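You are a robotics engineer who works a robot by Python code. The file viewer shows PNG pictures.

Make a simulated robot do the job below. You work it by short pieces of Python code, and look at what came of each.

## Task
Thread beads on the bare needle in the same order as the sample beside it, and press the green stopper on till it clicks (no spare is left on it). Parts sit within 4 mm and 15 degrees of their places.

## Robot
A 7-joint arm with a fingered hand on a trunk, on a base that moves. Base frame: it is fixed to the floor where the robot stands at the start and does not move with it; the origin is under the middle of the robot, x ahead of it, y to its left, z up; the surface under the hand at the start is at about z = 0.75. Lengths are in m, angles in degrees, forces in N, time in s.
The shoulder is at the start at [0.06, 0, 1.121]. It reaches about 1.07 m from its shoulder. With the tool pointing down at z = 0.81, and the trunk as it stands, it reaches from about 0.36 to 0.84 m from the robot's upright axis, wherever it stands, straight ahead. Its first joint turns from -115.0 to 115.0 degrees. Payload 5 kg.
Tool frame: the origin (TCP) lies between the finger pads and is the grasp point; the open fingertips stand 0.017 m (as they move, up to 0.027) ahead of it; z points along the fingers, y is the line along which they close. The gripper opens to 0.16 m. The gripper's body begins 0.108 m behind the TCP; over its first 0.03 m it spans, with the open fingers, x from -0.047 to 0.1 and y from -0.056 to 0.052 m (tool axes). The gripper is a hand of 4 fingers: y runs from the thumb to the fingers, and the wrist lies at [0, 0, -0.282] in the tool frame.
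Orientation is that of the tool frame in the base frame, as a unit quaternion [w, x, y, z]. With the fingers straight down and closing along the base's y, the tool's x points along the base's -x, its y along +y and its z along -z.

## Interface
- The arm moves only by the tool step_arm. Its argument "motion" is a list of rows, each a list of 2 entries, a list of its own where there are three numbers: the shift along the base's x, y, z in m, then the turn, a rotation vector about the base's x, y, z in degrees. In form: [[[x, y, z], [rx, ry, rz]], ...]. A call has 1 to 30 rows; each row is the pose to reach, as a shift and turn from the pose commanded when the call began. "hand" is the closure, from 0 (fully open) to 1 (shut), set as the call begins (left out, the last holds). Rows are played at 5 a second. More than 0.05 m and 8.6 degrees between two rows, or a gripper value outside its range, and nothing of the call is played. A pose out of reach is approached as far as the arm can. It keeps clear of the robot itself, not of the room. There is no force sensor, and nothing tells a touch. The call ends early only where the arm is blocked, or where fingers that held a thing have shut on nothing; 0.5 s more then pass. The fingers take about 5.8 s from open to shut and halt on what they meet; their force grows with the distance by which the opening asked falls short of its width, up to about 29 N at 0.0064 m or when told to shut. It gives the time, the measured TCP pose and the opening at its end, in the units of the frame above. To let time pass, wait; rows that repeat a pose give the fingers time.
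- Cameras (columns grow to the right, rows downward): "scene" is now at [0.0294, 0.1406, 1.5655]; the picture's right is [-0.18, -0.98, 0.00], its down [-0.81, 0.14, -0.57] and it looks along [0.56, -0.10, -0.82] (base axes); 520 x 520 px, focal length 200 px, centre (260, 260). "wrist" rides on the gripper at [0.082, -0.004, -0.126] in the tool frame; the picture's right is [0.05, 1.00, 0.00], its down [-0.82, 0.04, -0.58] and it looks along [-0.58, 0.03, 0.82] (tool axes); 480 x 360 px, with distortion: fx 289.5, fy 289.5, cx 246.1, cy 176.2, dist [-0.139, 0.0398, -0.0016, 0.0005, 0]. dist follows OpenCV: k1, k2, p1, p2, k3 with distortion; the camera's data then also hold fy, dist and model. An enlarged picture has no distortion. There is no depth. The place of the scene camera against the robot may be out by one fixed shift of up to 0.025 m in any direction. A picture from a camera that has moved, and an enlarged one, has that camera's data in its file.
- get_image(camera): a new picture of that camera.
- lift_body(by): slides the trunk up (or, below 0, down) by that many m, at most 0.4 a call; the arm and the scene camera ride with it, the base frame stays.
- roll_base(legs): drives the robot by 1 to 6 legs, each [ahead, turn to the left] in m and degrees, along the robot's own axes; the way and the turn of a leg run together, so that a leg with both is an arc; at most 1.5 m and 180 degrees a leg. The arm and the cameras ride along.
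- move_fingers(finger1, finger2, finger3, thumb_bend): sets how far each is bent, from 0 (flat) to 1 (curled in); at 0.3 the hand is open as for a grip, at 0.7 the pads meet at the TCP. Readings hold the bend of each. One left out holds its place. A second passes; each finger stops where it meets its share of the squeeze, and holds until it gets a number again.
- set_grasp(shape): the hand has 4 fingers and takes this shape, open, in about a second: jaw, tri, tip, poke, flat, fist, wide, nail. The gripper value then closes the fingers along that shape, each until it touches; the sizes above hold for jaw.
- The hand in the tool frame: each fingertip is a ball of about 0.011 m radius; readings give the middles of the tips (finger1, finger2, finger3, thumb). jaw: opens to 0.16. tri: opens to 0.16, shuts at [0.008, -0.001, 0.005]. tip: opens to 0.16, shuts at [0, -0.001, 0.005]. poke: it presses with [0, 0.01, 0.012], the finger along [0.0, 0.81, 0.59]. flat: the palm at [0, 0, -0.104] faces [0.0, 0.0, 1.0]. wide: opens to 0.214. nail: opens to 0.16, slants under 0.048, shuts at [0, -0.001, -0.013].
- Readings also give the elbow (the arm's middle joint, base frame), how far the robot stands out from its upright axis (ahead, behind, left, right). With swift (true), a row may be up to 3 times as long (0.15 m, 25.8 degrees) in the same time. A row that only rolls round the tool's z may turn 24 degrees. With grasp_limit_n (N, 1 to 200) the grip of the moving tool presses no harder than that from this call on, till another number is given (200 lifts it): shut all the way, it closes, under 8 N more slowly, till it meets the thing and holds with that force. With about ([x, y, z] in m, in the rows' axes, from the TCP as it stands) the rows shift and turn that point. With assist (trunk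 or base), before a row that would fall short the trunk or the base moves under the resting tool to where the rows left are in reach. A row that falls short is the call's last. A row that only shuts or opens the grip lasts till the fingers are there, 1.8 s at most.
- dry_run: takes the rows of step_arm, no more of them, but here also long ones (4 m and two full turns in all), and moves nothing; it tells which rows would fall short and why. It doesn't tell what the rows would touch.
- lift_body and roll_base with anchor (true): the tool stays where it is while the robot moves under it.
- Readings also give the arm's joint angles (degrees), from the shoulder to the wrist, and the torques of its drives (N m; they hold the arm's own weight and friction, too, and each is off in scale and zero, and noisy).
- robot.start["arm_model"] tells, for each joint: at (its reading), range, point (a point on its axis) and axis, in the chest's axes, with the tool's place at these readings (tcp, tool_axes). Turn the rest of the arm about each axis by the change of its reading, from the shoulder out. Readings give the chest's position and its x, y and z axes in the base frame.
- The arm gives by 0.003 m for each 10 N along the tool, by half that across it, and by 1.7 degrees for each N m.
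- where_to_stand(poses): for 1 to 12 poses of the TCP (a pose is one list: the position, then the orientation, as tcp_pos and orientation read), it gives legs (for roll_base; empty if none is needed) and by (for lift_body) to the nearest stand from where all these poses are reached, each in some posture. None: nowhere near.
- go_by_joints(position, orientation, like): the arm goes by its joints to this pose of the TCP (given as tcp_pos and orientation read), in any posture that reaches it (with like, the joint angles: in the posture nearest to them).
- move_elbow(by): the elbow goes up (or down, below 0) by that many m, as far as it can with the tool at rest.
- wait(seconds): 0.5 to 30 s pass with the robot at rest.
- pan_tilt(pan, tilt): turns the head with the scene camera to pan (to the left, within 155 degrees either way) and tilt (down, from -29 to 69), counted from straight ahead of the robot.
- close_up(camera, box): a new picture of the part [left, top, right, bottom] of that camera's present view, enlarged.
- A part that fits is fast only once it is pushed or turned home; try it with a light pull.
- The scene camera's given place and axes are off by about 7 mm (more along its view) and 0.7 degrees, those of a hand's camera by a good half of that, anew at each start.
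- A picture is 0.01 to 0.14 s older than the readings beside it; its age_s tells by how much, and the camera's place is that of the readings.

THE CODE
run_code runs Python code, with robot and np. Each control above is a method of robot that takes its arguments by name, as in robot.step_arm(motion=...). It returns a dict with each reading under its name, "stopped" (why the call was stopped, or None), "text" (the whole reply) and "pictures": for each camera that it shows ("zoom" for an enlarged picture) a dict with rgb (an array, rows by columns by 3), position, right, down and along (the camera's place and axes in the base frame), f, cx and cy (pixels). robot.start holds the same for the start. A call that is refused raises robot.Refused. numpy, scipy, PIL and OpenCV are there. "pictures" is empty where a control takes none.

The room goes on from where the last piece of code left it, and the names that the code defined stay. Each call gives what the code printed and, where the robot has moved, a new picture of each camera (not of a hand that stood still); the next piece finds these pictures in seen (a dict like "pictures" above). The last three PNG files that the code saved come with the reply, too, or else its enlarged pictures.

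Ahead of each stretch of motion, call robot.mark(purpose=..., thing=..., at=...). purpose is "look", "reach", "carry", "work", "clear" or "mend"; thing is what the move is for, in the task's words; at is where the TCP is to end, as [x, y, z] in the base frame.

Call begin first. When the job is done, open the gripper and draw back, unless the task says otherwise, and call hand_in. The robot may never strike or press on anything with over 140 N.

Request:
begin()

```text
The code runs in /workdir/runs/start0.
t: 0.0
tcp_pos: [0.4979, -0.2654, 1.0887]
orientation: [0.001, 0.0, 1.0, 0.0]
opening: 0.1602
shape: jaw
bend: [0.3, 0.3, 0.3, 0.3]
fingertips: [[0.0303, 0.0901, 0.0071], [-0.0003, 0.0906, 0.0067], [-0.0304, 0.09, 0.0063], [-0.0001, -0.092, 0.0038]]
joint angles: [31.5, 14.2, 0.4, 98.5, -22.6, 79.5, -143.8]
joint torques: [0.47, -21.23, -1.27, -11.73, 0.24, -0.05, -0.21]
elbow: [0.1733, -0.0684, 1.4855]
trunk travel left (down, up): [-0.73, 0.26]
robot x, y, heading: [0.0006, 0.0005, 0.3]
stands out: [0.564, 0.302, 0.345, 0.373]
chest position: [0.0003, -0.0002, 1.1203]
chest axes: [[1.0, 0.0, 0.0], [0.0, 1.0, 0.0], [0.0, 0.0, 1.0]]
head pan, tilt: [-10.1, 55.2]
at 0 s; pictures: scene, wrist
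```

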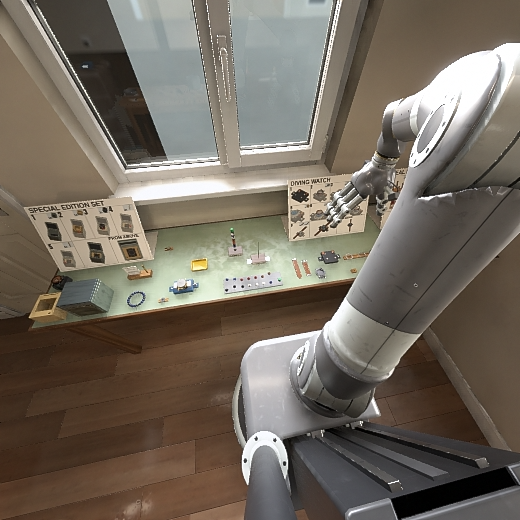

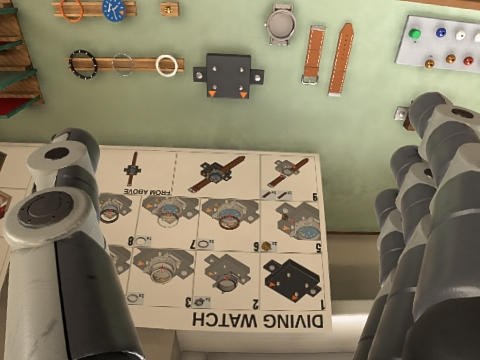

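```python
print(robot.start.keys())
print(robot.start['arm_model'])
r=robot.close_up(camera='scene', box=[210,215,296,301])
z=r['pictures']['zoom']; print({k:v for k,v in z.items() if k!='rgb'}, z['rgb'].shape)
Z0=z
print(r['text'])
```

```text
dict_keys(['stopped', 'text', 't', 'tcp_pos', 'orientation', 'opening', 'shape', 'bend', 'fingertips', 'joint angles', 'joint torques', 'elbow', 'trunk travel left (down, up)', 'robot x, y, heading', 'stands out', 'chest position', 'chest axes', 'head pan, tilt', 'pictures', 'arm_model'])
{'at': [31.55, 14.18, 0.37, 98.55, -22.59, 79.52, -143.77], 'range': [[-112.0, 112.0], [-18.0, 155.0], [-147.0, 147.0], [2.0, 147.0], [-164.0, 164.0], [-164.0, 164.0], [-172.0, 172.0]], 'point': [[0.06, 0.0, -0.0999], [0.06, 0.0, 0.0001], [0.0842, -0.0148, 0.1126], [0.1735, -0.0694, 0.3655], [0.2858, -0.1374, 0.3534], [0.4968, -0.2649, 0.2501], [0.4969, -0.2649, 0.1801]], 'axis': [[0.0, 0.0, -1.0], [0.5232, 0.8522, 0.0], [0.2087, -0.1281, 0.9696], [0.5179, 0.8554, 0.0016], [0.7893, -0.4772, -0.3862], [0.6992, 0.5121, -0.4988], [0.0011, 0.0011, -1.0]], 'slides': [False, False, False, False, False, False, False], 'tcp': [0.4971, -0.2646, -0.0316], 'tool_axes': [[-1.0, 0.0002, -0.0011], [0.0002, 1.0, 0.0011], [0.0011, 0.0011, -1.0]]}
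{'position': array([0.0294, 0.1406, 1.5655]), 'right': array([-0.1752, -0.9845,  0.    ]), 'down': array([-0.8087,  0.1439, -0.5703]), 'along': array([ 0.5615, -0.0999, -0.8215]), 'f': 1209.1, 'cx': 302.3, 'cy': 272.1, 'age_s': 0.044} (520, 520, 3)
6.05 times; it has an f, cx and cy of its own
at 0 s; pictures: 002_zoom.png
```

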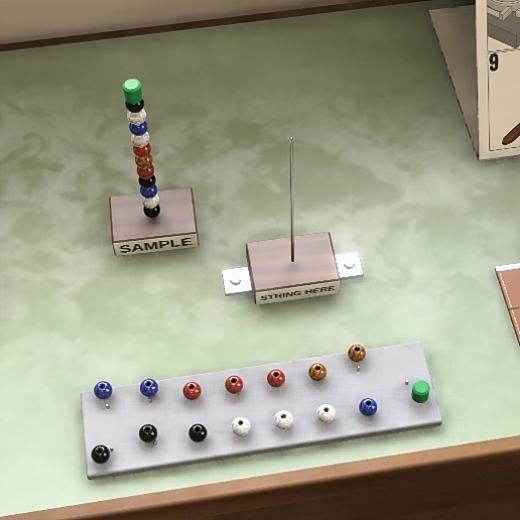

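```python
from PIL import Image
import cv2
def save(a,name,s=1):
    im=Image.fromarray(np.asarray(a).astype(np.uint8))
    if s!=1: im=im.resize((int(im.width*s),int(im.height*s)),Image.LANCZOS)
    im.save(name)
r=robot.close_up(camera='scene', box=[219,225,251,257]); Z1=r['pictures']['zoom']; save(Z1['rgb'],'a.png',2)
r=robot.close_up(camera='scene', box=[220,252,286,318]); Z2=r['pictures']['zoom']; save(Z2['rgb'],'b.png',2)
r=robot.close_up(camera='wrist', box=[380,0,480,75]); Z3=r['pictures']['zoom']; save(Z3['rgb'],'c.png',2)
for Z in (Z1,Z2,Z3): print({k:v for k,v in Z.items() if k!='rgb'}, Z['rgb'].shape)
print({k:v for k,v in robot.start['pictures']['wrist'].items() if k!='rgb'})
```

```text
{'position': array([0.0294, 0.1406, 1.5655]), 'right': array([-0.1752, -0.9845,  0.    ]), 'down': array([-0.8087,  0.1439, -0.5703]), 'along': array([ 0.5615, -0.0999, -0.8215]), 'f': 3199.4, 'cx': 660.0, 'cy': 564.0, 'age_s': 0.044} (520, 520, 3)
{'position': array([0.0294, 0.1406, 1.5655]), 'right': array([-0.1752, -0.9845,  0.    ]), 'down': array([-0.8087,  0.1439, -0.5703]), 'along': array([ 0.5615, -0.0999, -0.8215]), 'f': 1575.5, 'cx': 315.2, 'cy': 63.0, 'age_s': 0.044} (520, 520, 3)
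{'position': array([ 0.4137, -0.2706,  1.2134]), 'right': array([-0.0507,  0.9987,  0.0023]), 'down': array([0.8157, 0.0401, 0.577 ]), 'along': array([ 0.5761,  0.0312, -0.8168]), 'f': 1133.0, 'cx': -548.0, 'cy': 772.1, 'age_s': 0.027} (358, 480, 3)
{'position': array([ 0.4137, -0.2706,  1.2134]), 'right': array([-0.0507,  0.9987,  0.0023]), 'down': array([0.8157, 0.0401, 0.577 ]), 'along': array([ 0.5761,  0.0312, -0.8168]), 'f': 289.5, 'cx': 246.1, 'cy': 176.2, 'fy': 289.5, 'dist': array([-0.139 ,  0.0398, -0.0016,  0.0005,  0.    ]), 'model': 'radial', 'age_s': 0.027}
at 0 s; pictures: a.png, b.png, c.png
```

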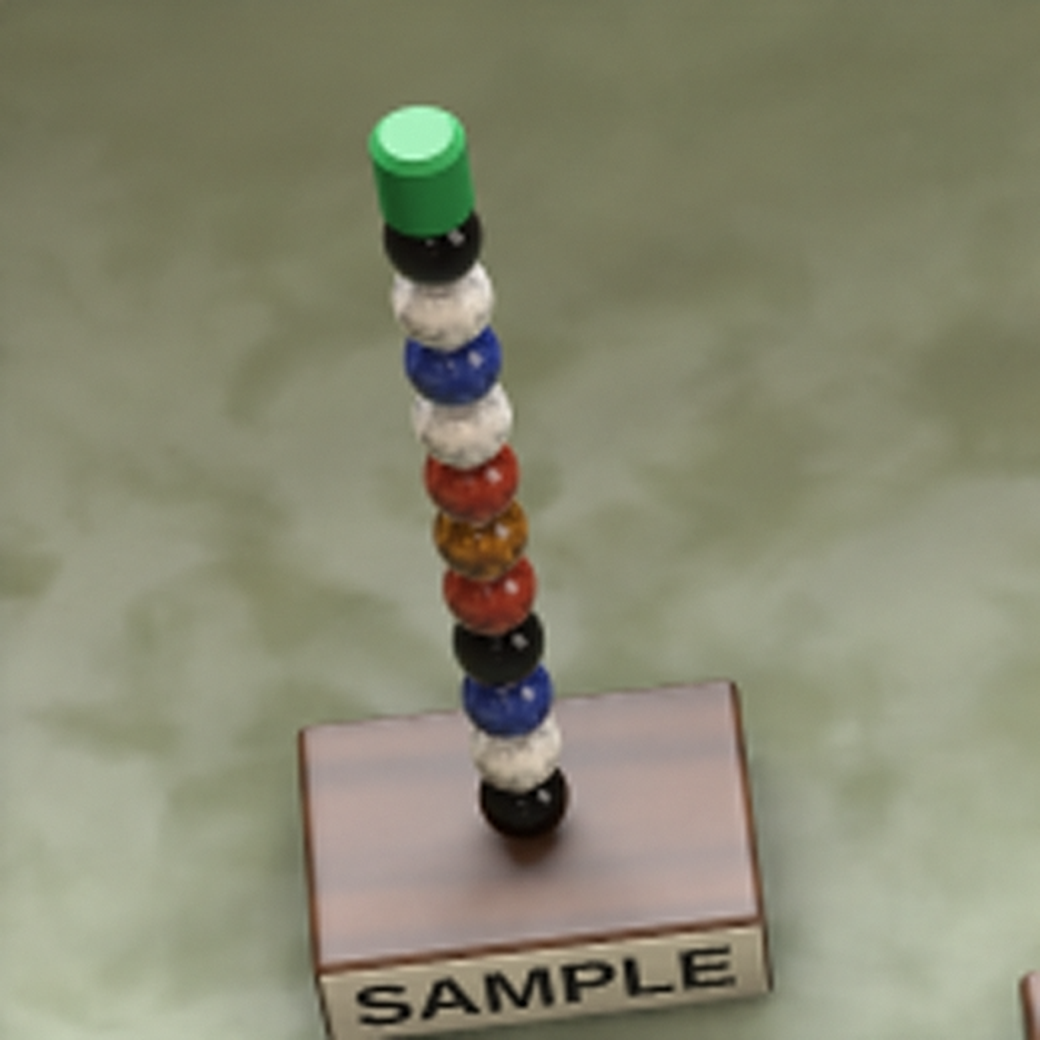

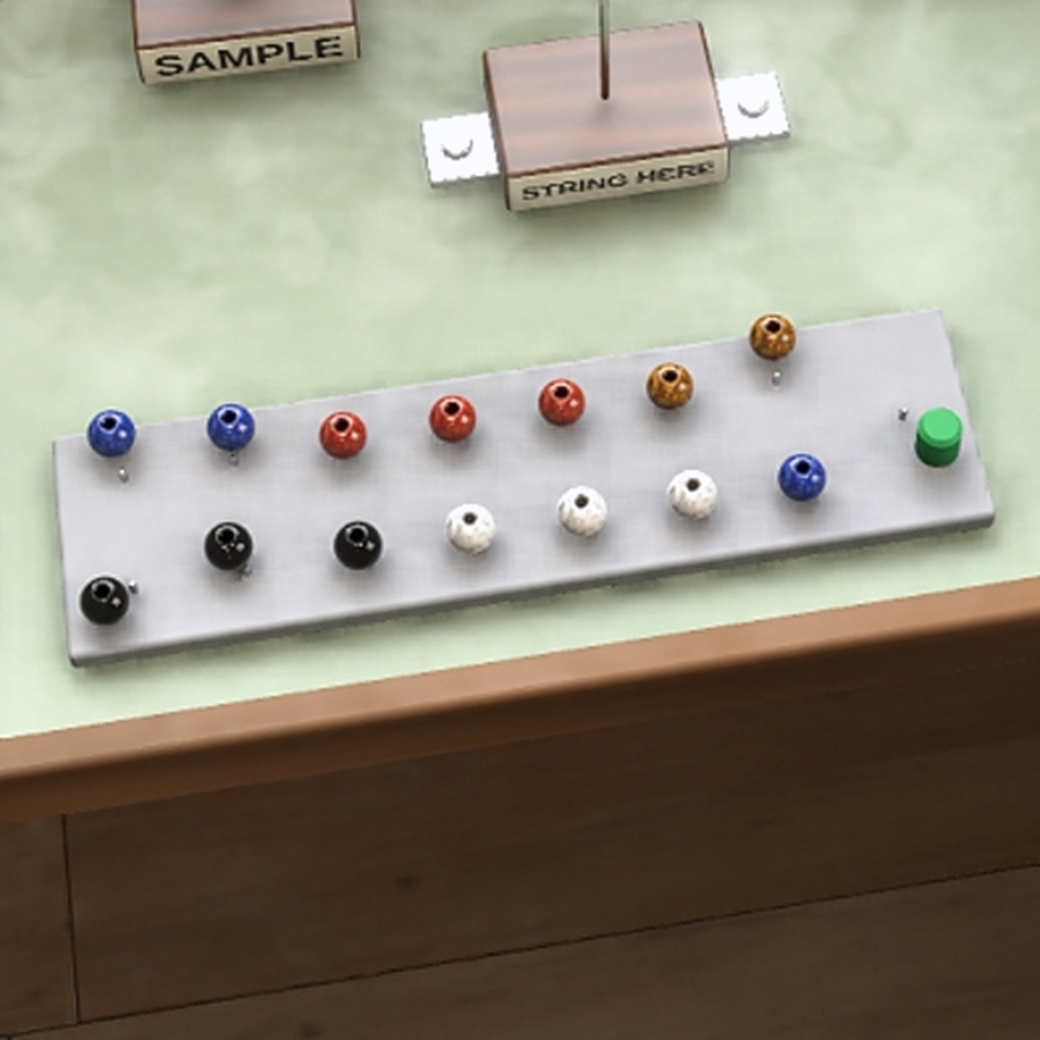

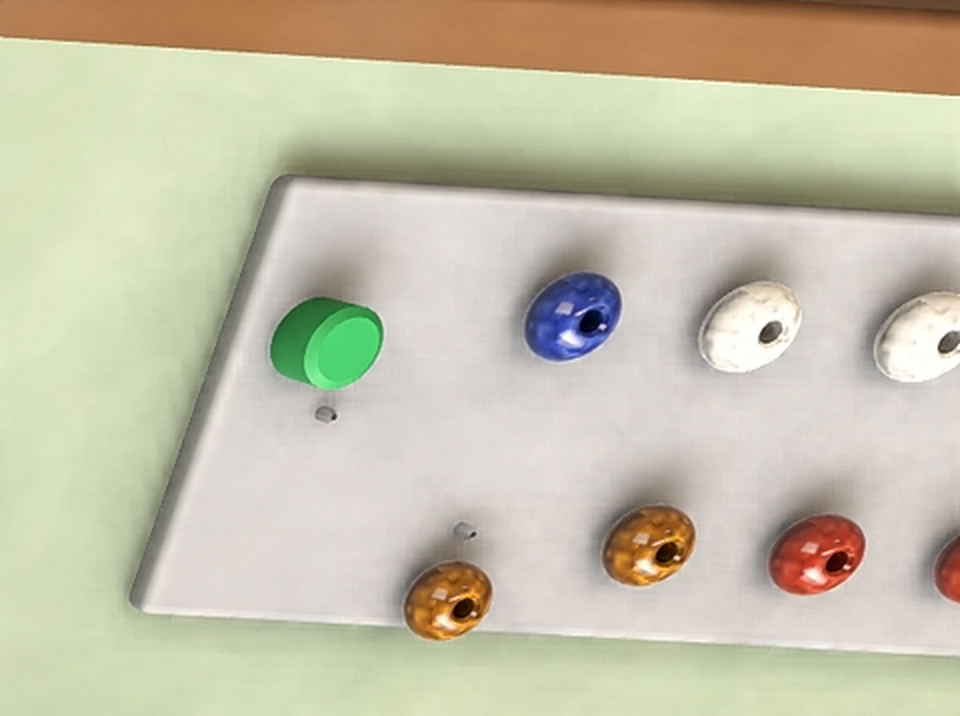

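```python
from scipy.spatial.transform import Rotation as Rot
np.set_printoptions(precision=4,suppress=True,linewidth=160)
def ray(Z,u,v):
    d=Z['along']+Z['right']*(u-Z['cx'])/Z['f']+Z['down']*(v-Z['cy'])/Z['f']
    return np.array(Z['position']),d/np.linalg.norm(d)
def onz(Z,u,v,z):
    p,d=ray(Z,u,v); return p+d*(z-p[2])/d[2]
def tri(rays):
    A=np.zeros((3,3));b=np.zeros(3)
    for p,d in rays:
        M=np.eye(3)-np.outer(d,d);A+=M;b+=M@p
    x=np.linalg.solve(A,b)
    return x,[np.linalg.norm(np.cross(x-p,d)) for p,d in rays]
sc={'bl1':(111,433),'bl2':(231,427),'r1':(343,435),'r2':(452,418),'r3':(561,402),'a1':(669,385),'a2':(772,336),
    'k1':(104,600),'k2':(228,546),'k3':(358,545),'w1':(470,528),'w2':(582,511),'w3':(693,494),'bl3':(802,477),'g':(938,437)}
wr={'bl3':(573,317),'w3':(750,327),'a1':(648,545),'a2':(448,600),'r3':(816,554),'g':(327,342)}
for k in wr:
    print(k,tri([ray(Z2,sc[k][0]/2,sc[k][1]/2),ray(Z3,wr[k][0]/2,wr[k][1]/2)]))
for k in sc: print(k,onz(Z2,sc[k][0]/2,sc[k][1]/2,0.765))
print('needle base',onz(Z0,292.5,261,0.772))
for z in (0.9,0.91,0.92,0.93): print(onz(Z0,291.5,138,z))
print('sample base',onz(Z0,152,211,0.779))
for z in (0.9,0.91,0.92,0.93,0.94): print(onz(Z0,132,85,z))
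r=robot.close_up(camera='scene', box=[315,150,401,236]); save(r['pictures']['zoom']['rgb'],'a.png',2)
r=robot.close_up(camera='scene', box=[244,233,274,263]); save(r['pictures']['zoom']['rgb'],'b.png',2)
```

```text
bl3 (array([0.4482, 0.0188, 0.7711]), [np.float64(0.00417494489844825), np.float64(0.0041749448984482575)])
w3 (array([0.4482, 0.0503, 0.771 ]), [np.float64(0.00405568499908), np.float64(0.00405568499908005)])
a1 (array([0.4839, 0.0502, 0.7714]), [np.float64(0.003530214987090815), np.float64(0.003530214987090732)])
a2 (array([0.4947, 0.0176, 0.7719]), [np.float64(0.0036912259441125505), np.float64(0.003691225944112585)])
r3 (array([0.484, 0.082, 0.771]), [np.float64(0.0034637965941226746), np.float64(0.003463796594122776)])
g (array([ 0.454 , -0.0222,  0.7713]), [np.float64(0.004266274855188317), np.float64(0.004266274855188231)])
bl1 [0.4963 0.2103 0.765 ]
bl2 [0.4922 0.1759 0.765 ]
r1 [0.4839 0.1443 0.765 ]
r2 [0.4839 0.1124 0.765 ]
r3 [0.4837 0.0803 0.765 ]
a1 [0.4838 0.0483 0.765 ]
a2 [0.4948 0.0153 0.765 ]
k1 [0.4433 0.2167 0.765 ]
k2 [0.454  0.1807 0.765 ]
k3 [0.4479 0.1445 0.765 ]
w1 [0.4477 0.1125 0.765 ]
w2 [0.4474 0.0802 0.765 ]
w3 [0.4472 0.0481 0.765 ]
bl3 [0.4472 0.0162 0.765 ]
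g [ 0.4531 -0.0252  0.765 ]
needle base [0.5838 0.05   0.772 ]
[0.6023 0.0466 0.9   ]
[0.5937 0.048  0.91  ]
[0.5851 0.0495 0.92  ]
[0.5765 0.0509 0.93  ]
sample base [0.6487 0.1557 0.779 ]
[0.675  0.1556 0.9   ]
[0.6653 0.1553 0.91  ]
[0.6556 0.1551 0.92  ]
[0.6459 0.1549 0.93  ]
[0.6362 0.1547 0.94  ]
at 0 s; pictures: a.png, b.png
```

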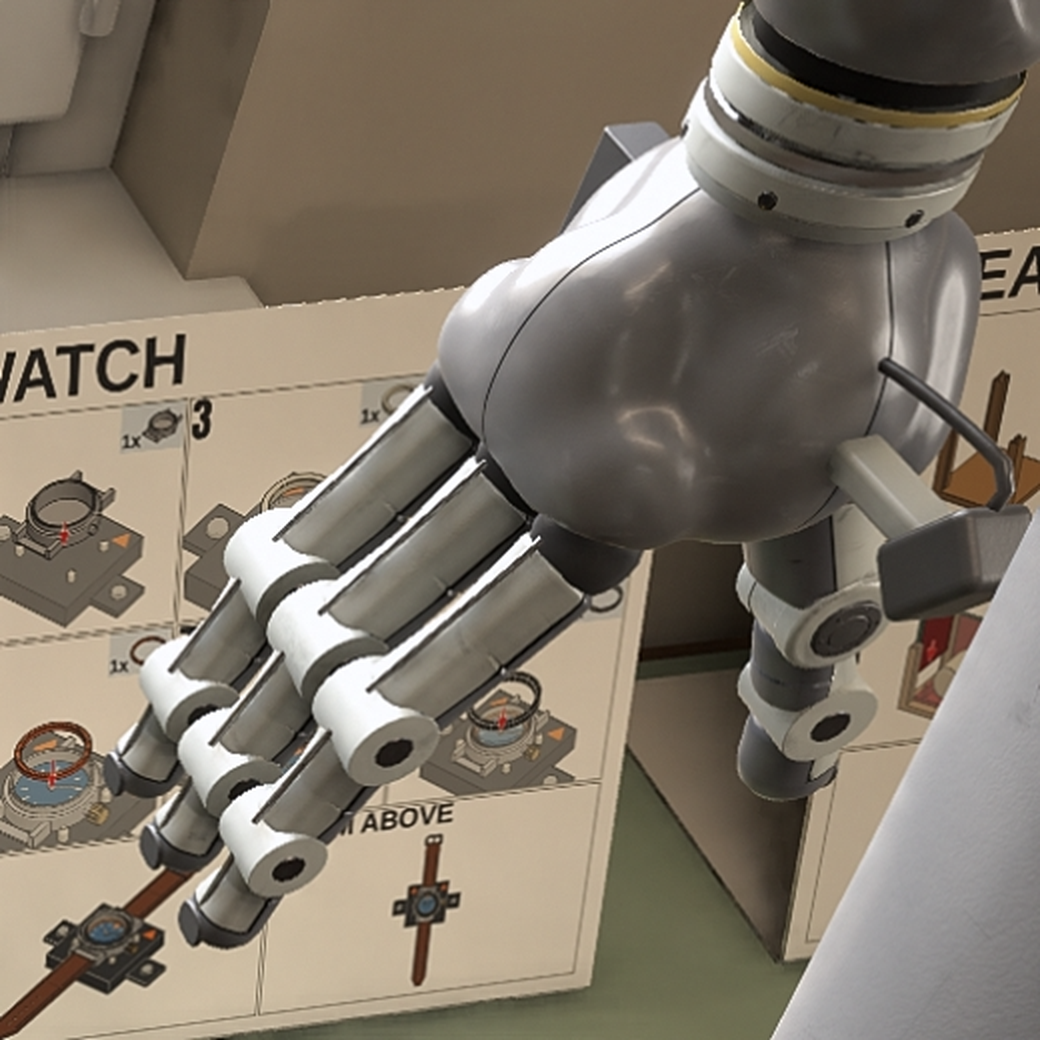

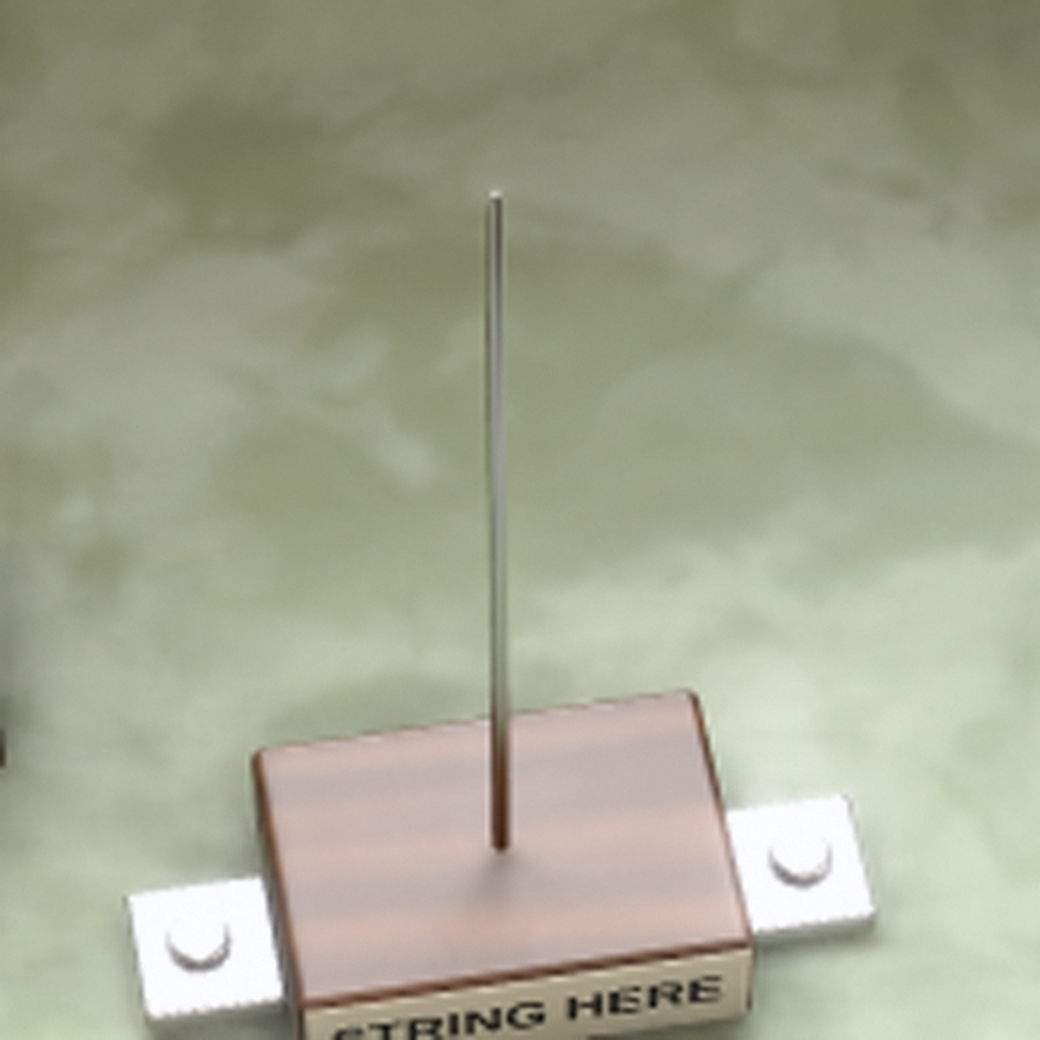

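```python
def q2R(q): return Rot.from_quat([q[1],q[2],q[3],q[0]])
def R2q(R):
    q=R.as_quat(); return [q[3],q[0],q[1],q[2]]
R0=q2R([0,0,1,0])
def pose_R(yaw,tilt):
    return Rot.from_euler('z',yaw,degrees=True)*R0*Rot.from_euler('y',tilt,degrees=True)
Rt=pose_R(-228,31)
print(Rt.as_matrix(), Rt.apply([0.082,-0.004,-0.126]), Rt.apply([0,0,0.01]))
robot.mark(purpose='reach',thing='black bead',at=[0.448,0.1445,0.777])
r=robot.set_grasp(shape='tip'); print(r['text'])
cmd_p=np.array([0.4975,-0.265,1.0887]); cmd_R=R0
rows=[]
for yaw,tilt,p in [(-100,10,[0.48,-0.1,1.05]),(-175,25,[0.46,0.05,0.98]),(-228,31,[0.448,0.1445,0.85]),(-228,31,[0.448,0.1445,0.777]),(-228,31,[0.584,0.05,0.95]),(-228,31,[0.443,0.217,0.777]),(-228,31,[0.453,-0.025,0.777]),(-228,31,[0.584,0.05,0.85])]:
    rows.append([(np.array(p)-cmd_p).tolist(),(pose_R(yaw,tilt)*cmd_R.inv()).as_rotvec(degrees=True).tolist()])
d=robot.dry_run(motion=rows); print(d)
```

```text
[[ 0.5736 -0.7431  0.3446]
 [-0.637  -0.6691 -0.3827]
 [ 0.515   0.     -0.8572]] [ 0.0066 -0.0013  0.1502] [ 0.0034 -0.0038 -0.0086]
t: 0.9
tcp_pos: [0.4979, -0.2654, 1.0887]
orientation: [0.001, 0.0, 1.0, 0.0]
opening: 0.1602
shape: tip
bend: [0.01, 0.3, 0.01, 0.25]
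fingertips: [[0.0301, 0.1237, -0.0151], [-0.0003, 0.0906, 0.0067], [-0.0303, 0.124, -0.0143], [0.0002, -0.0933, 0.0039]]
joint angles: [31.6, 14.2, 0.4, 98.5, -22.6, 79.5, -143.8]
joint torques: [0.54, -21.29, -1.16, -11.87, 0.3, -0.03, -0.2]
elbow: [0.1733, -0.0684, 1.4855]
trunk travel left (down, up): [-0.73, 0.26]
robot x, y, heading: [0.0006, 0.0005, 0.3]
stands out: [0.564, 0.302, 0.345, 0.373]
chest position: [0.0004, -0.0002, 1.1203]
chest axes: [[1.0, 0.0, -0.0001], [0.0, 1.0, 0.0], [0.0001, 0.0, 1.0]]
head pan, tilt: [-10.1, 55.2]
{'stopped': None, 'text': 'every row is in reach\nfingertips at the last pose, as now bent (base frame): [[0.504, -0.046, 0.878], [0.519, -0.012, 0.844], [0.469, -0.008, 0.847], [0.654, 0.111, 0.847]]', 'every row is in reach': '', 'fingertips at the last pose, as now bent (base frame)': [[0.504, -0.046, 0.878], [0.519, -0.012, 0.844], [0.469, -0.008, 0.847], [0.654, 0.111, 0.847]], 'pictures': {}}
at 1 s; pictures: scene, wrist
```

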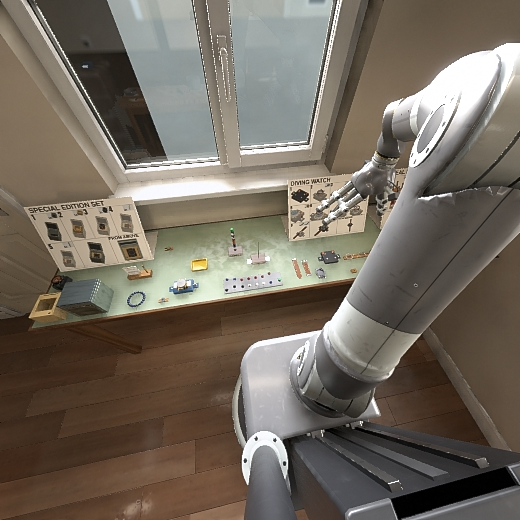

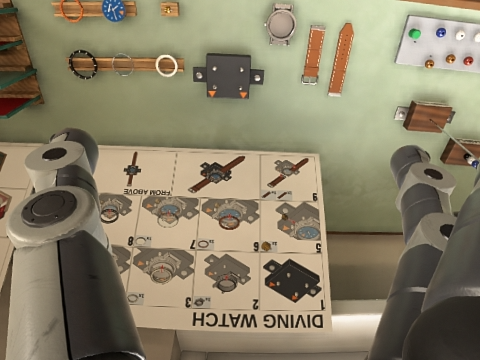

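```python
LOG=[]
last=r
def zoom(box,cam='wrist'):
    return robot.close_up(camera=cam,box=[float(b) for b in box])['pictures']['zoom']
VIEWS=[]
def view(boxes,name):
    v={'name':name,'p':np.array(last['tcp_pos']),'R':q2R(last['orientation']),'cmd_p':cmd_p.copy(),'cmd_R':cmd_R,'Z':[zoom(b) for b in boxes],'r':{k:x for k,x in last.items() if k!='pictures'}}
    VIEWS.append(v); return v
v0=view([[390,10,480,78],[390,95,480,163]],'start')
cmd_yaw,cmd_tilt=0.0,0.0
def play(way,hand=None,**kw):
    """way: list of (p,yaw,tilt) absolute"""
    global cmd_p,cmd_R,cmd_yaw,cmd_tilt,last
    rows=[[(np.array(p)-cmd_p).tolist(),(pose_R(y,t)*cmd_R.inv()).as_rotvec(degrees=True).tolist()] for p,y,t in way]
    if hand is not None: kw['hand']=float(hand)
    r=robot.step_arm(motion=rows,**kw)
    cmd_p=np.array(way[-1][0],float); cmd_yaw,cmd_tilt=way[-1][1:]; cmd_R=pose_R(cmd_yaw,cmd_tilt); last=r
    LOG.append((cmd_p.copy(),cmd_yaw,cmd_tilt,{k:x for k,x in r.items() if k!='pictures'}))
    print('t',r['t'],'stopped',r['stopped'],'cmd',cmd_p,'err mm',(np.array(r['tcp_pos'])-cmd_p)*1000,'rot err',(q2R(r['orientation'])*cmd_R.inv()).as_rotvec(degrees=True).round(2),'open',r['opening'],'tips',r['fingertips'][1],r['fingertips'][3])
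    return r
def line(p,yaw=None,tilt=None,n=8,ease=True):
    yaw=cmd_yaw if yaw is None else yaw; tilt=cmd_tilt if tilt is None else tilt
    s=np.arange(1,n+1)/n
    if ease: s=0.5*s+0.5*(3*s**2-2*s**3)
    return [(cmd_p+(np.array(p)-cmd_p)*k,cmd_yaw+(yaw-cmd_yaw)*k,cmd_tilt+(tilt-cmd_tilt)*k) for k in s]
r=play(line([0.465,0.03,1.0],-175,24,n=27),hand=0.8)
print(r['text'])
save(v0['Z'][1]['rgb'],'a.png',2)
```

```text
t 6.7 stopped None cmd [0.465 0.03  1.   ] err mm [-0.2  0.3  0.5] rot err [-0.2   0.2  -0.24] open 0.0321 tips [-0.0003, 0.0273, 0.0065] [-0.0008, -0.0283, 0.0048]
t: 6.7
tcp_pos: [0.4648, 0.0303, 1.0005]
orientation: [-0.007, 0.978, 0.041, 0.206]
opening: 0.0321
shape: tip
bend: [0.01, 0.62, 0.01, 0.62]
fingertips: [[0.0308, 0.1256, -0.0149], [-0.0003, 0.0273, 0.0065], [-0.0305, 0.1251, -0.0142], [-0.0008, -0.0283, 0.0048]]
joint angles: [13.1, -8.1, 16.2, 142.9, 1.1, 24.4, 76.2]
joint torques: [0.41, -9.71, -2.17, -10.33, 0.16, -0.97, -0.33]
elbow: [0.0445, 0.0161, 1.5079]
joints allow a turn about the tool's z of: [130.0, -290.0]
trunk travel left (down, up): [-0.73, 0.26]
robot x, y, heading: [0.0006, 0.0005, 0.3]
stands out: [0.512, 0.302, 0.345, 0.345]
chest position: [0.0002, 0.0001, 1.1203]
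chest axes: [[1.0, 0.0, 0.0], [0.0, 1.0, -0.0003], [0.0, 0.0003, 1.0]]
head pan, tilt: [-10.1, 55.2]
at 7 s; pictures: scene, wrist, a.png
```

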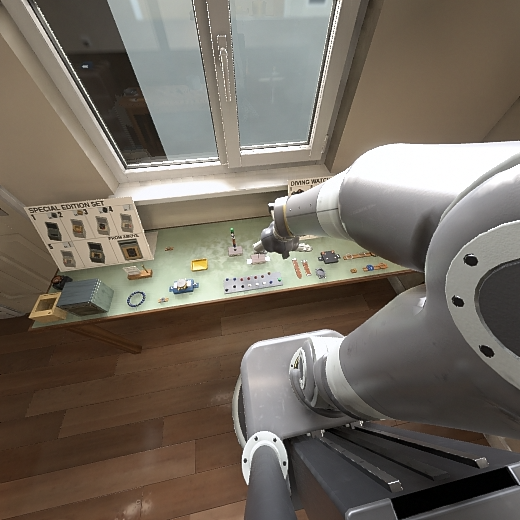

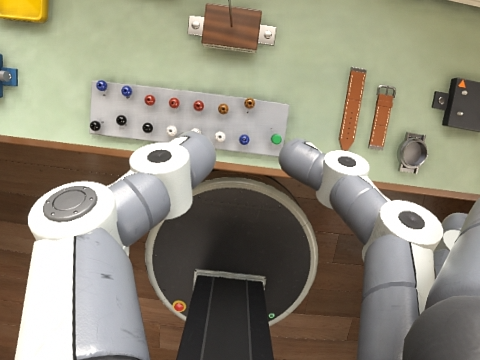

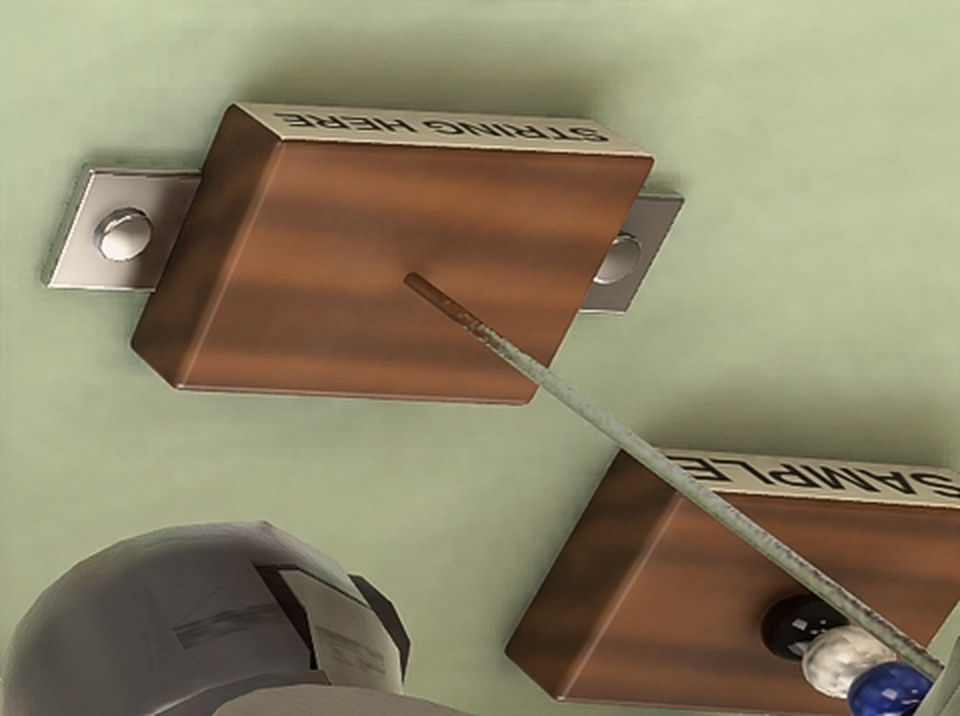

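```python
v1=view([[82,72,182,147],[190,85,295,163],[185,0,285,75],[165,110,325,200]],'mid')
for i in range(3): save(v1['Z'][[0,1,3][i]]['rgb'],'abc'[i]+'.png',2)
for v in (v0,v1):
    Z=v['Z'][0]
    Rc=np.array([Z['right'],Z['down'],Z['along']]).T
    print(v['R'].inv().apply(Z['position']-v['p']), v['R'].inv().as_matrix()@Rc)
    for Z in v['Z']: print(Z['f'],Z['cx'],Z['cy'],Z['position'],Z['rgb'].shape)
```

```text
[ 0.084  -0.0052 -0.1249] [[ 0.0507 -0.8169 -0.5745]
 [ 0.9987  0.0399  0.0314]
 [-0.0027 -0.5754  0.818 ]]
1251.5 -652.8 802.7 [ 0.4137 -0.2706  1.2134] (358, 480, 3)
1287.8 -662.5 406.6 [ 0.4137 -0.2706  1.2134] (358, 480, 3)
[ 0.0811 -0.003  -0.1248] [[ 0.0525 -0.8165 -0.575 ]
 [ 0.9986  0.0428  0.0304]
 [-0.0002 -0.5758  0.8176]]
1263.4 761.9 484.5 [0.4883 0.0357 1.1474] (358, 480, 3)
1300.4 256.5 417.2 [0.4883 0.0357 1.1474] (358, 480, 3)
1246.6 291.0 800.9 [0.4883 0.0357 1.1474] (358, 480, 3)
853.8 243.4 242.9 [0.4883 0.0357 1.1474] (358, 480, 3)
at 7 s; pictures: a.png, b.png, c.png
```

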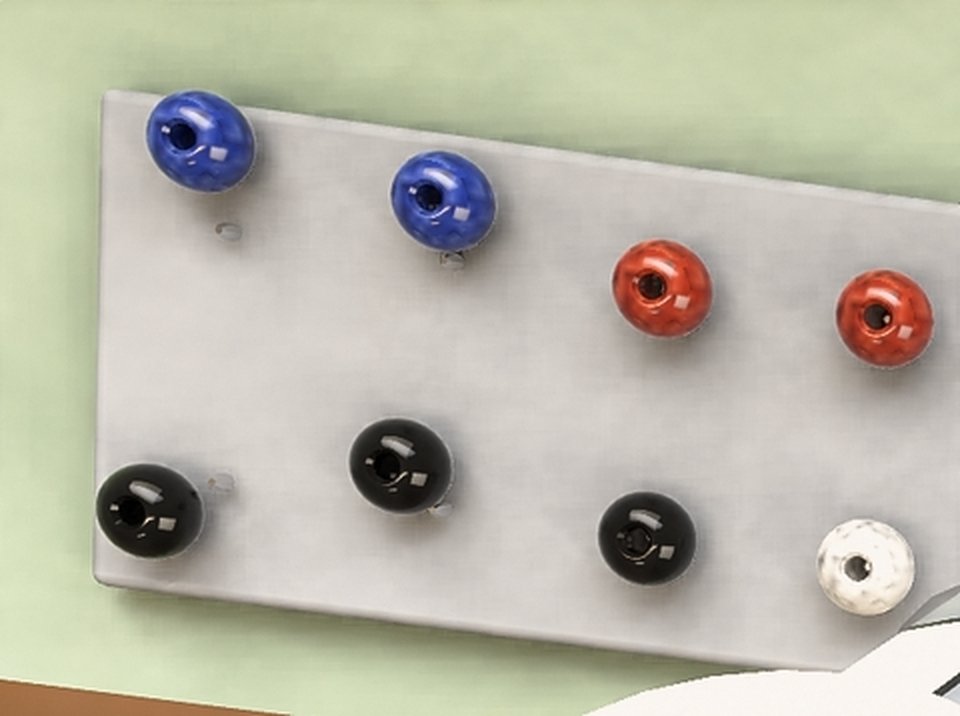

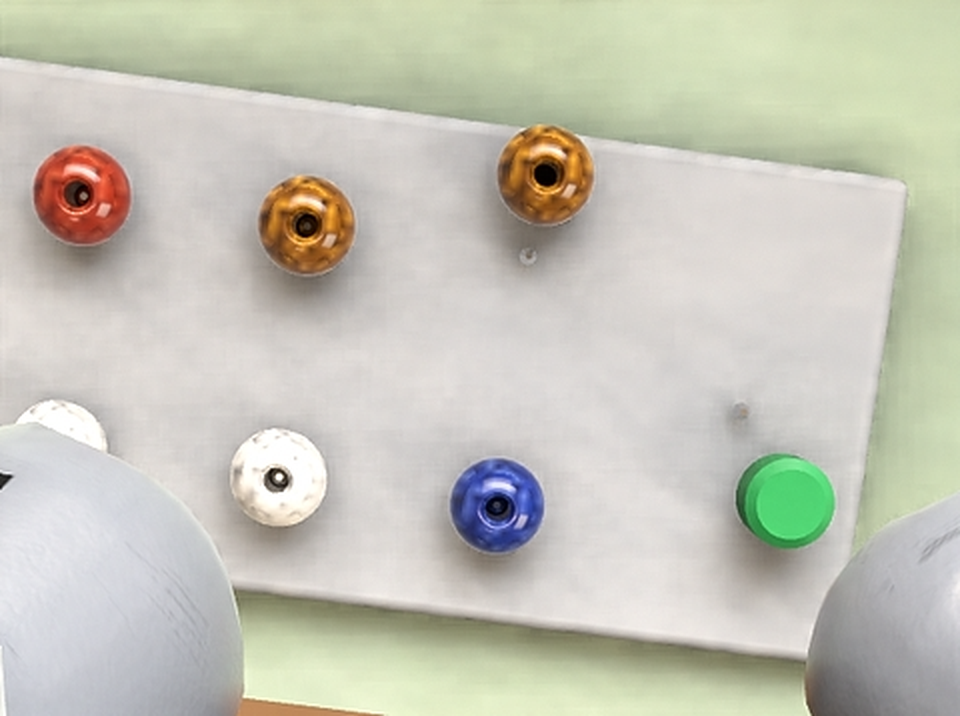

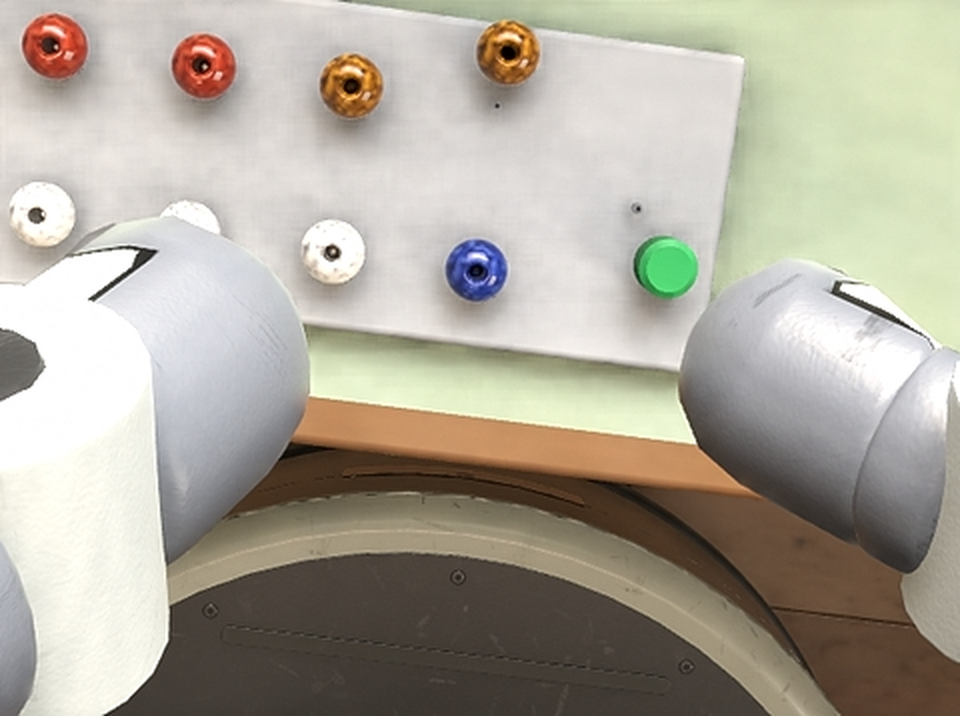

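```python
from scipy.ndimage import map_coordinates, gaussian_filter
from scipy.optimize import least_squares
def camdir(Z,u,v):
    d=np.array([(u-Z['cx'])/Z['f'],(v-Z['cy'])/Z['f'],1.0]); return d/np.linalg.norm(d)
def campix(Z,d):
    d=np.asarray(d); return np.stack([Z['cx']+Z['f']*d[...,0]/d[...,2],Z['cy']+Z['f']*d[...,1]/d[...,2]],-1)
def cone_pts(d,ang,th):
    e1=np.array([1.0,0,0]);e1=e1-d*(e1@d);e1/=np.linalg.norm(e1);e2=np.cross(d,e1)
    ang=np.asarray(ang)[...,None];th=np.asarray(th)[...,None]
    return np.cos(ang)*d+np.sin(ang)*(np.cos(th)*e1+np.sin(th)*e2)
def fitcone(Z,u,v,rpx,win=0.18,keep=None,thr=4,tol=0.7):
    im=gaussian_filter(Z['rgb'].astype(float),(0.7,0.7,0)); H,W=im.shape[:2]
    d=camdir(Z,u,v); a=rpx/Z['f']*d[2]**1.5
    th=np.radians(np.arange(0,360,3.0))
    if keep is not None: th=th[keep(np.degrees(th))]
    rng=np.random.default_rng(0)
    for it,w in enumerate((win,min(win,0.07))):
        A=a*(1+np.linspace(-w,w,81))
        P=campix(Z,cone_pts(d,A[None,:],th[:,None]))
        ok=((P[...,0]>1)&(P[...,0]<W-1)&(P[...,1]>1)&(P[...,1]<H-1)).all(1)
        S=np.stack([map_coordinates(im[...,c],[P[...,1]-0.5,P[...,0]-0.5],order=3,mode='nearest') for c in range(3)],-1)
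        G=np.linalg.norm(np.gradient(S,axis=1),axis=-1)/((A[1]-A[0])*Z['f'])
        k=G.argmax(1); ok&=(k>0)&(k<80)&(G.max(1)>thr)
        E=cone_pts(d,A[k],th)[ok]
        best=None
        for _ in range(400):
            i=rng.choice(len(E),3,replace=False)
            n=np.cross(E[i[1]]-E[i[0]],E[i[2]]-E[i[0]]); n/=np.linalg.norm(n)+1e-18; n*=np.sign(n[2])
            an=np.arccos(np.clip(E@n,-1,1))
            if abs(an[i[0]]/a-1)>w: continue
            inl=np.abs(an-an[i[0]])*Z['f']<tol
            if best is None or inl.sum()>best.sum(): best=inl
        for _ in range(3):
            n=np.linalg.lstsq(E[best],np.ones(best.sum()),rcond=None)[0]; d=n/np.linalg.norm(n)
            an=np.arccos(np.clip(E@d,-1,1)); a=an[best].mean(); best=np.abs(an-a)*Z['f']<tol
    return dict(d=d,a=a,n=int(best.sum()),uv=campix(Z,d),E=campix(Z,E[best]))
def draw(Z,fits,name,s=2):
    im=cv2.resize(np.ascontiguousarray(Z['rgb']).astype(np.uint8),None,fx=s,fy=s,interpolation=cv2.INTER_CUBIC)
    for f in fits:
        for p in f['E']: cv2.circle(im,(int(p[0]*s),int(p[1]*s)),1,(255,0,255),-1)
        cv2.drawMarker(im,(int(f['uv'][0]*s),int(f['uv'][1]*s)),(0,255,255),cv2.MARKER_CROSS,10,1)
    if name: save(im,name)
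    return im
def Rcam(Z): return np.array([Z['right'],Z['down'],Z['along']]).T
v0['obs']={};v1['obs']={}
for k in ('bl3','w3','a1','a2','r3'): v0['obs'][k]=fitcone(Z3,wr[k][0]/2,wr[k][1]/2,22)
draw(Z3,v0['obs'].values(),'a.png')
L={'bl1':(201,141),'bl2':(443,201),'r1':(662,288),'r2':(884,318),'k1':(150,511),'k2':(401,466),'k3':(647,538),'w1':(866,567)}
Rr={'r3':(82,195),'a1':(307,225),'a2':(545,175),'w3':(279,477),'bl3':(497,505)}
for k in L: v1['obs'][k]=fitcone(v1['Z'][0],L[k][0]/2,L[k][1]/2,24.5)
for k in Rr: v1['obs'][k]=fitcone(v1['Z'][1],Rr[k][0]/2,Rr[k][1]/2,24.5)
draw(v1['Z'][0],[v1['obs'][k] for k in L],'b.png')
for k in v0['obs']:
    x,e=tri([(v['Z'][0]['position'],Rcam(v['Z'][0])@v['obs'][k]['d']) for v in (v0,v1)])
    print(k,x,np.round(e,4),[round(2000*np.linalg.norm(x-v['Z'][0]['position'])*np.sin(v['obs'][k]['a']),2) for v in (v0,v1)])
for k,o in v1['obs'].items():
    Z=v1['Z'][0]; print(k,o['n'],Z['position']+Rcam(Z)@o['d']*0.007/np.sin(o['a']))
save(v1['Z'][2]['rgb'],'c.png',2)
```

```text
bl3 [0.4568 0.026  0.763 ] [0.0045 0.0045] [np.float64(13.66), np.float64(13.7)]
w3 [0.4568 0.0584 0.7624] [0.0044 0.0044] [np.float64(14.15), np.float64(14.16)]
a1 [0.493  0.0583 0.763 ] [0.0045 0.0045] [np.float64(13.61), np.float64(13.64)]
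a2 [0.5044 0.0252 0.7634] [0.0046 0.0046] [np.float64(13.59), np.float64(13.66)]
r3 [0.493  0.0907 0.7626] [0.0045 0.0045] [np.float64(13.68), np.float64(13.67)]
bl1 118 [0.5094 0.2244 0.7558]
bl2 112 [0.5057 0.1894 0.755 ]
r1 120 [0.4975 0.1571 0.7537]
r2 120 [0.4975 0.1242 0.7529]
k1 120 [0.4548 0.2309 0.7549]
k2 119 [0.4663 0.1945 0.7536]
k3 120 [0.4603 0.1572 0.7533]
w1 111 [0.4612 0.1211 0.7661]
r3 120 [0.4976 0.091  0.7531]
a1 114 [0.4977 0.0579 0.7529]
a2 109 [0.5094 0.0239 0.754 ]
w3 111 [0.4613 0.0571 0.7663]
bl3 120 [0.4606 0.0247 0.7542]
at 7 s; pictures: a.png, b.png, c.png
```

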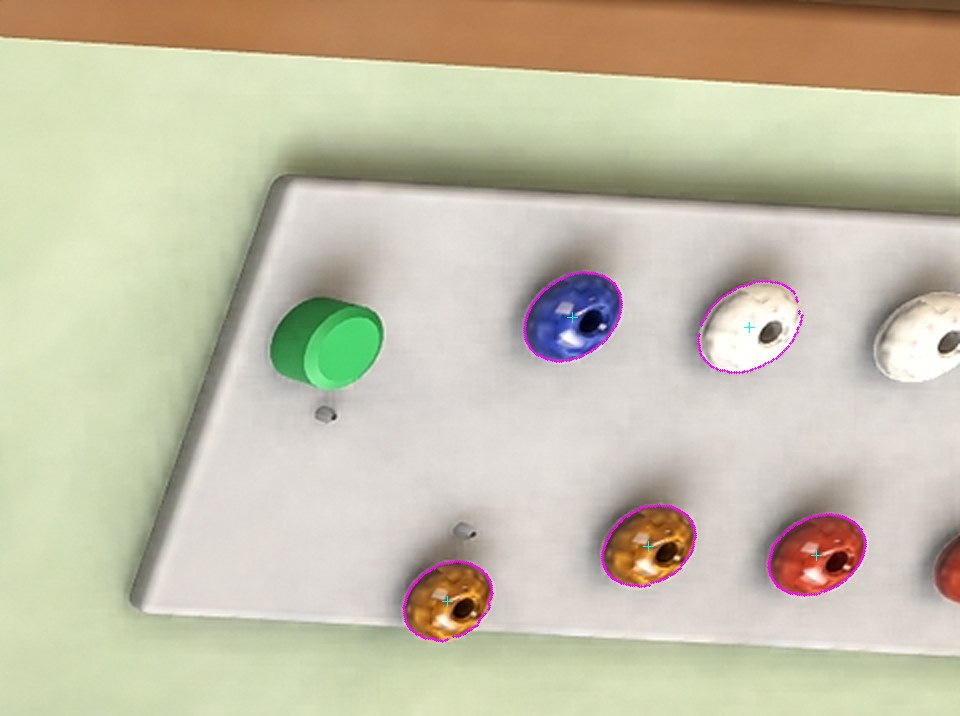

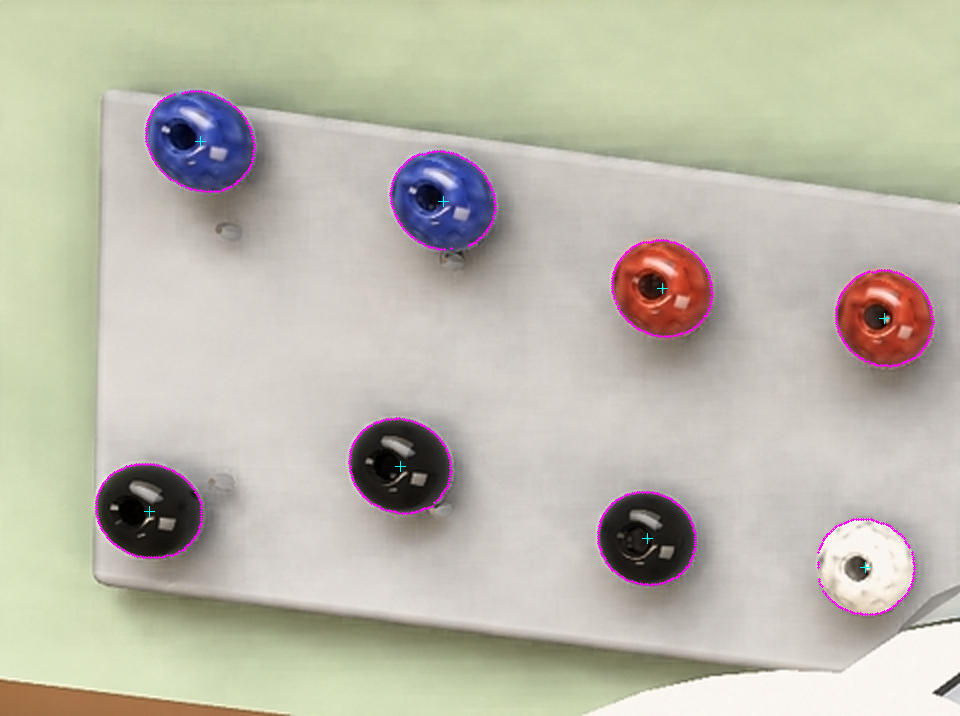

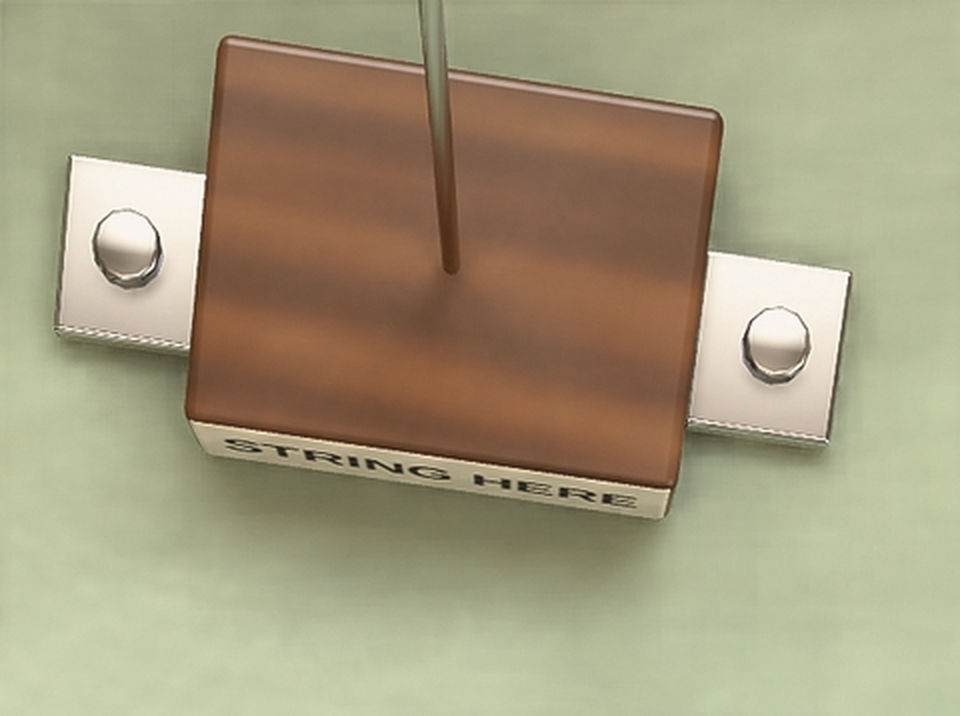

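```python
YAW,TILT=-228.0,31.0
robot.mark(purpose='reach',thing='black bead',at=[0.454,0.156,0.773])
r=play(line([0.454,0.156,0.825],YAW,TILT,n=12),hand=0.83)
print(r['joint angles'],r['chest position'])
```

```text
t 13.1 stopped None cmd [0.454 0.156 0.825] err mm [-0.6 -1.7  0.8] rot err [-0.13 -0.09 -0.29] open 0.0273 tips [0.0008, 0.0236, 0.0059] [-0.0002, -0.0258, 0.0039]
[-86.1, 45.3, -49.5, 130.1, -0.5, 22.3, 173.7] [0.0001, -0.0001, 1.1202]
at 13 s; pictures: scene, wrist
```

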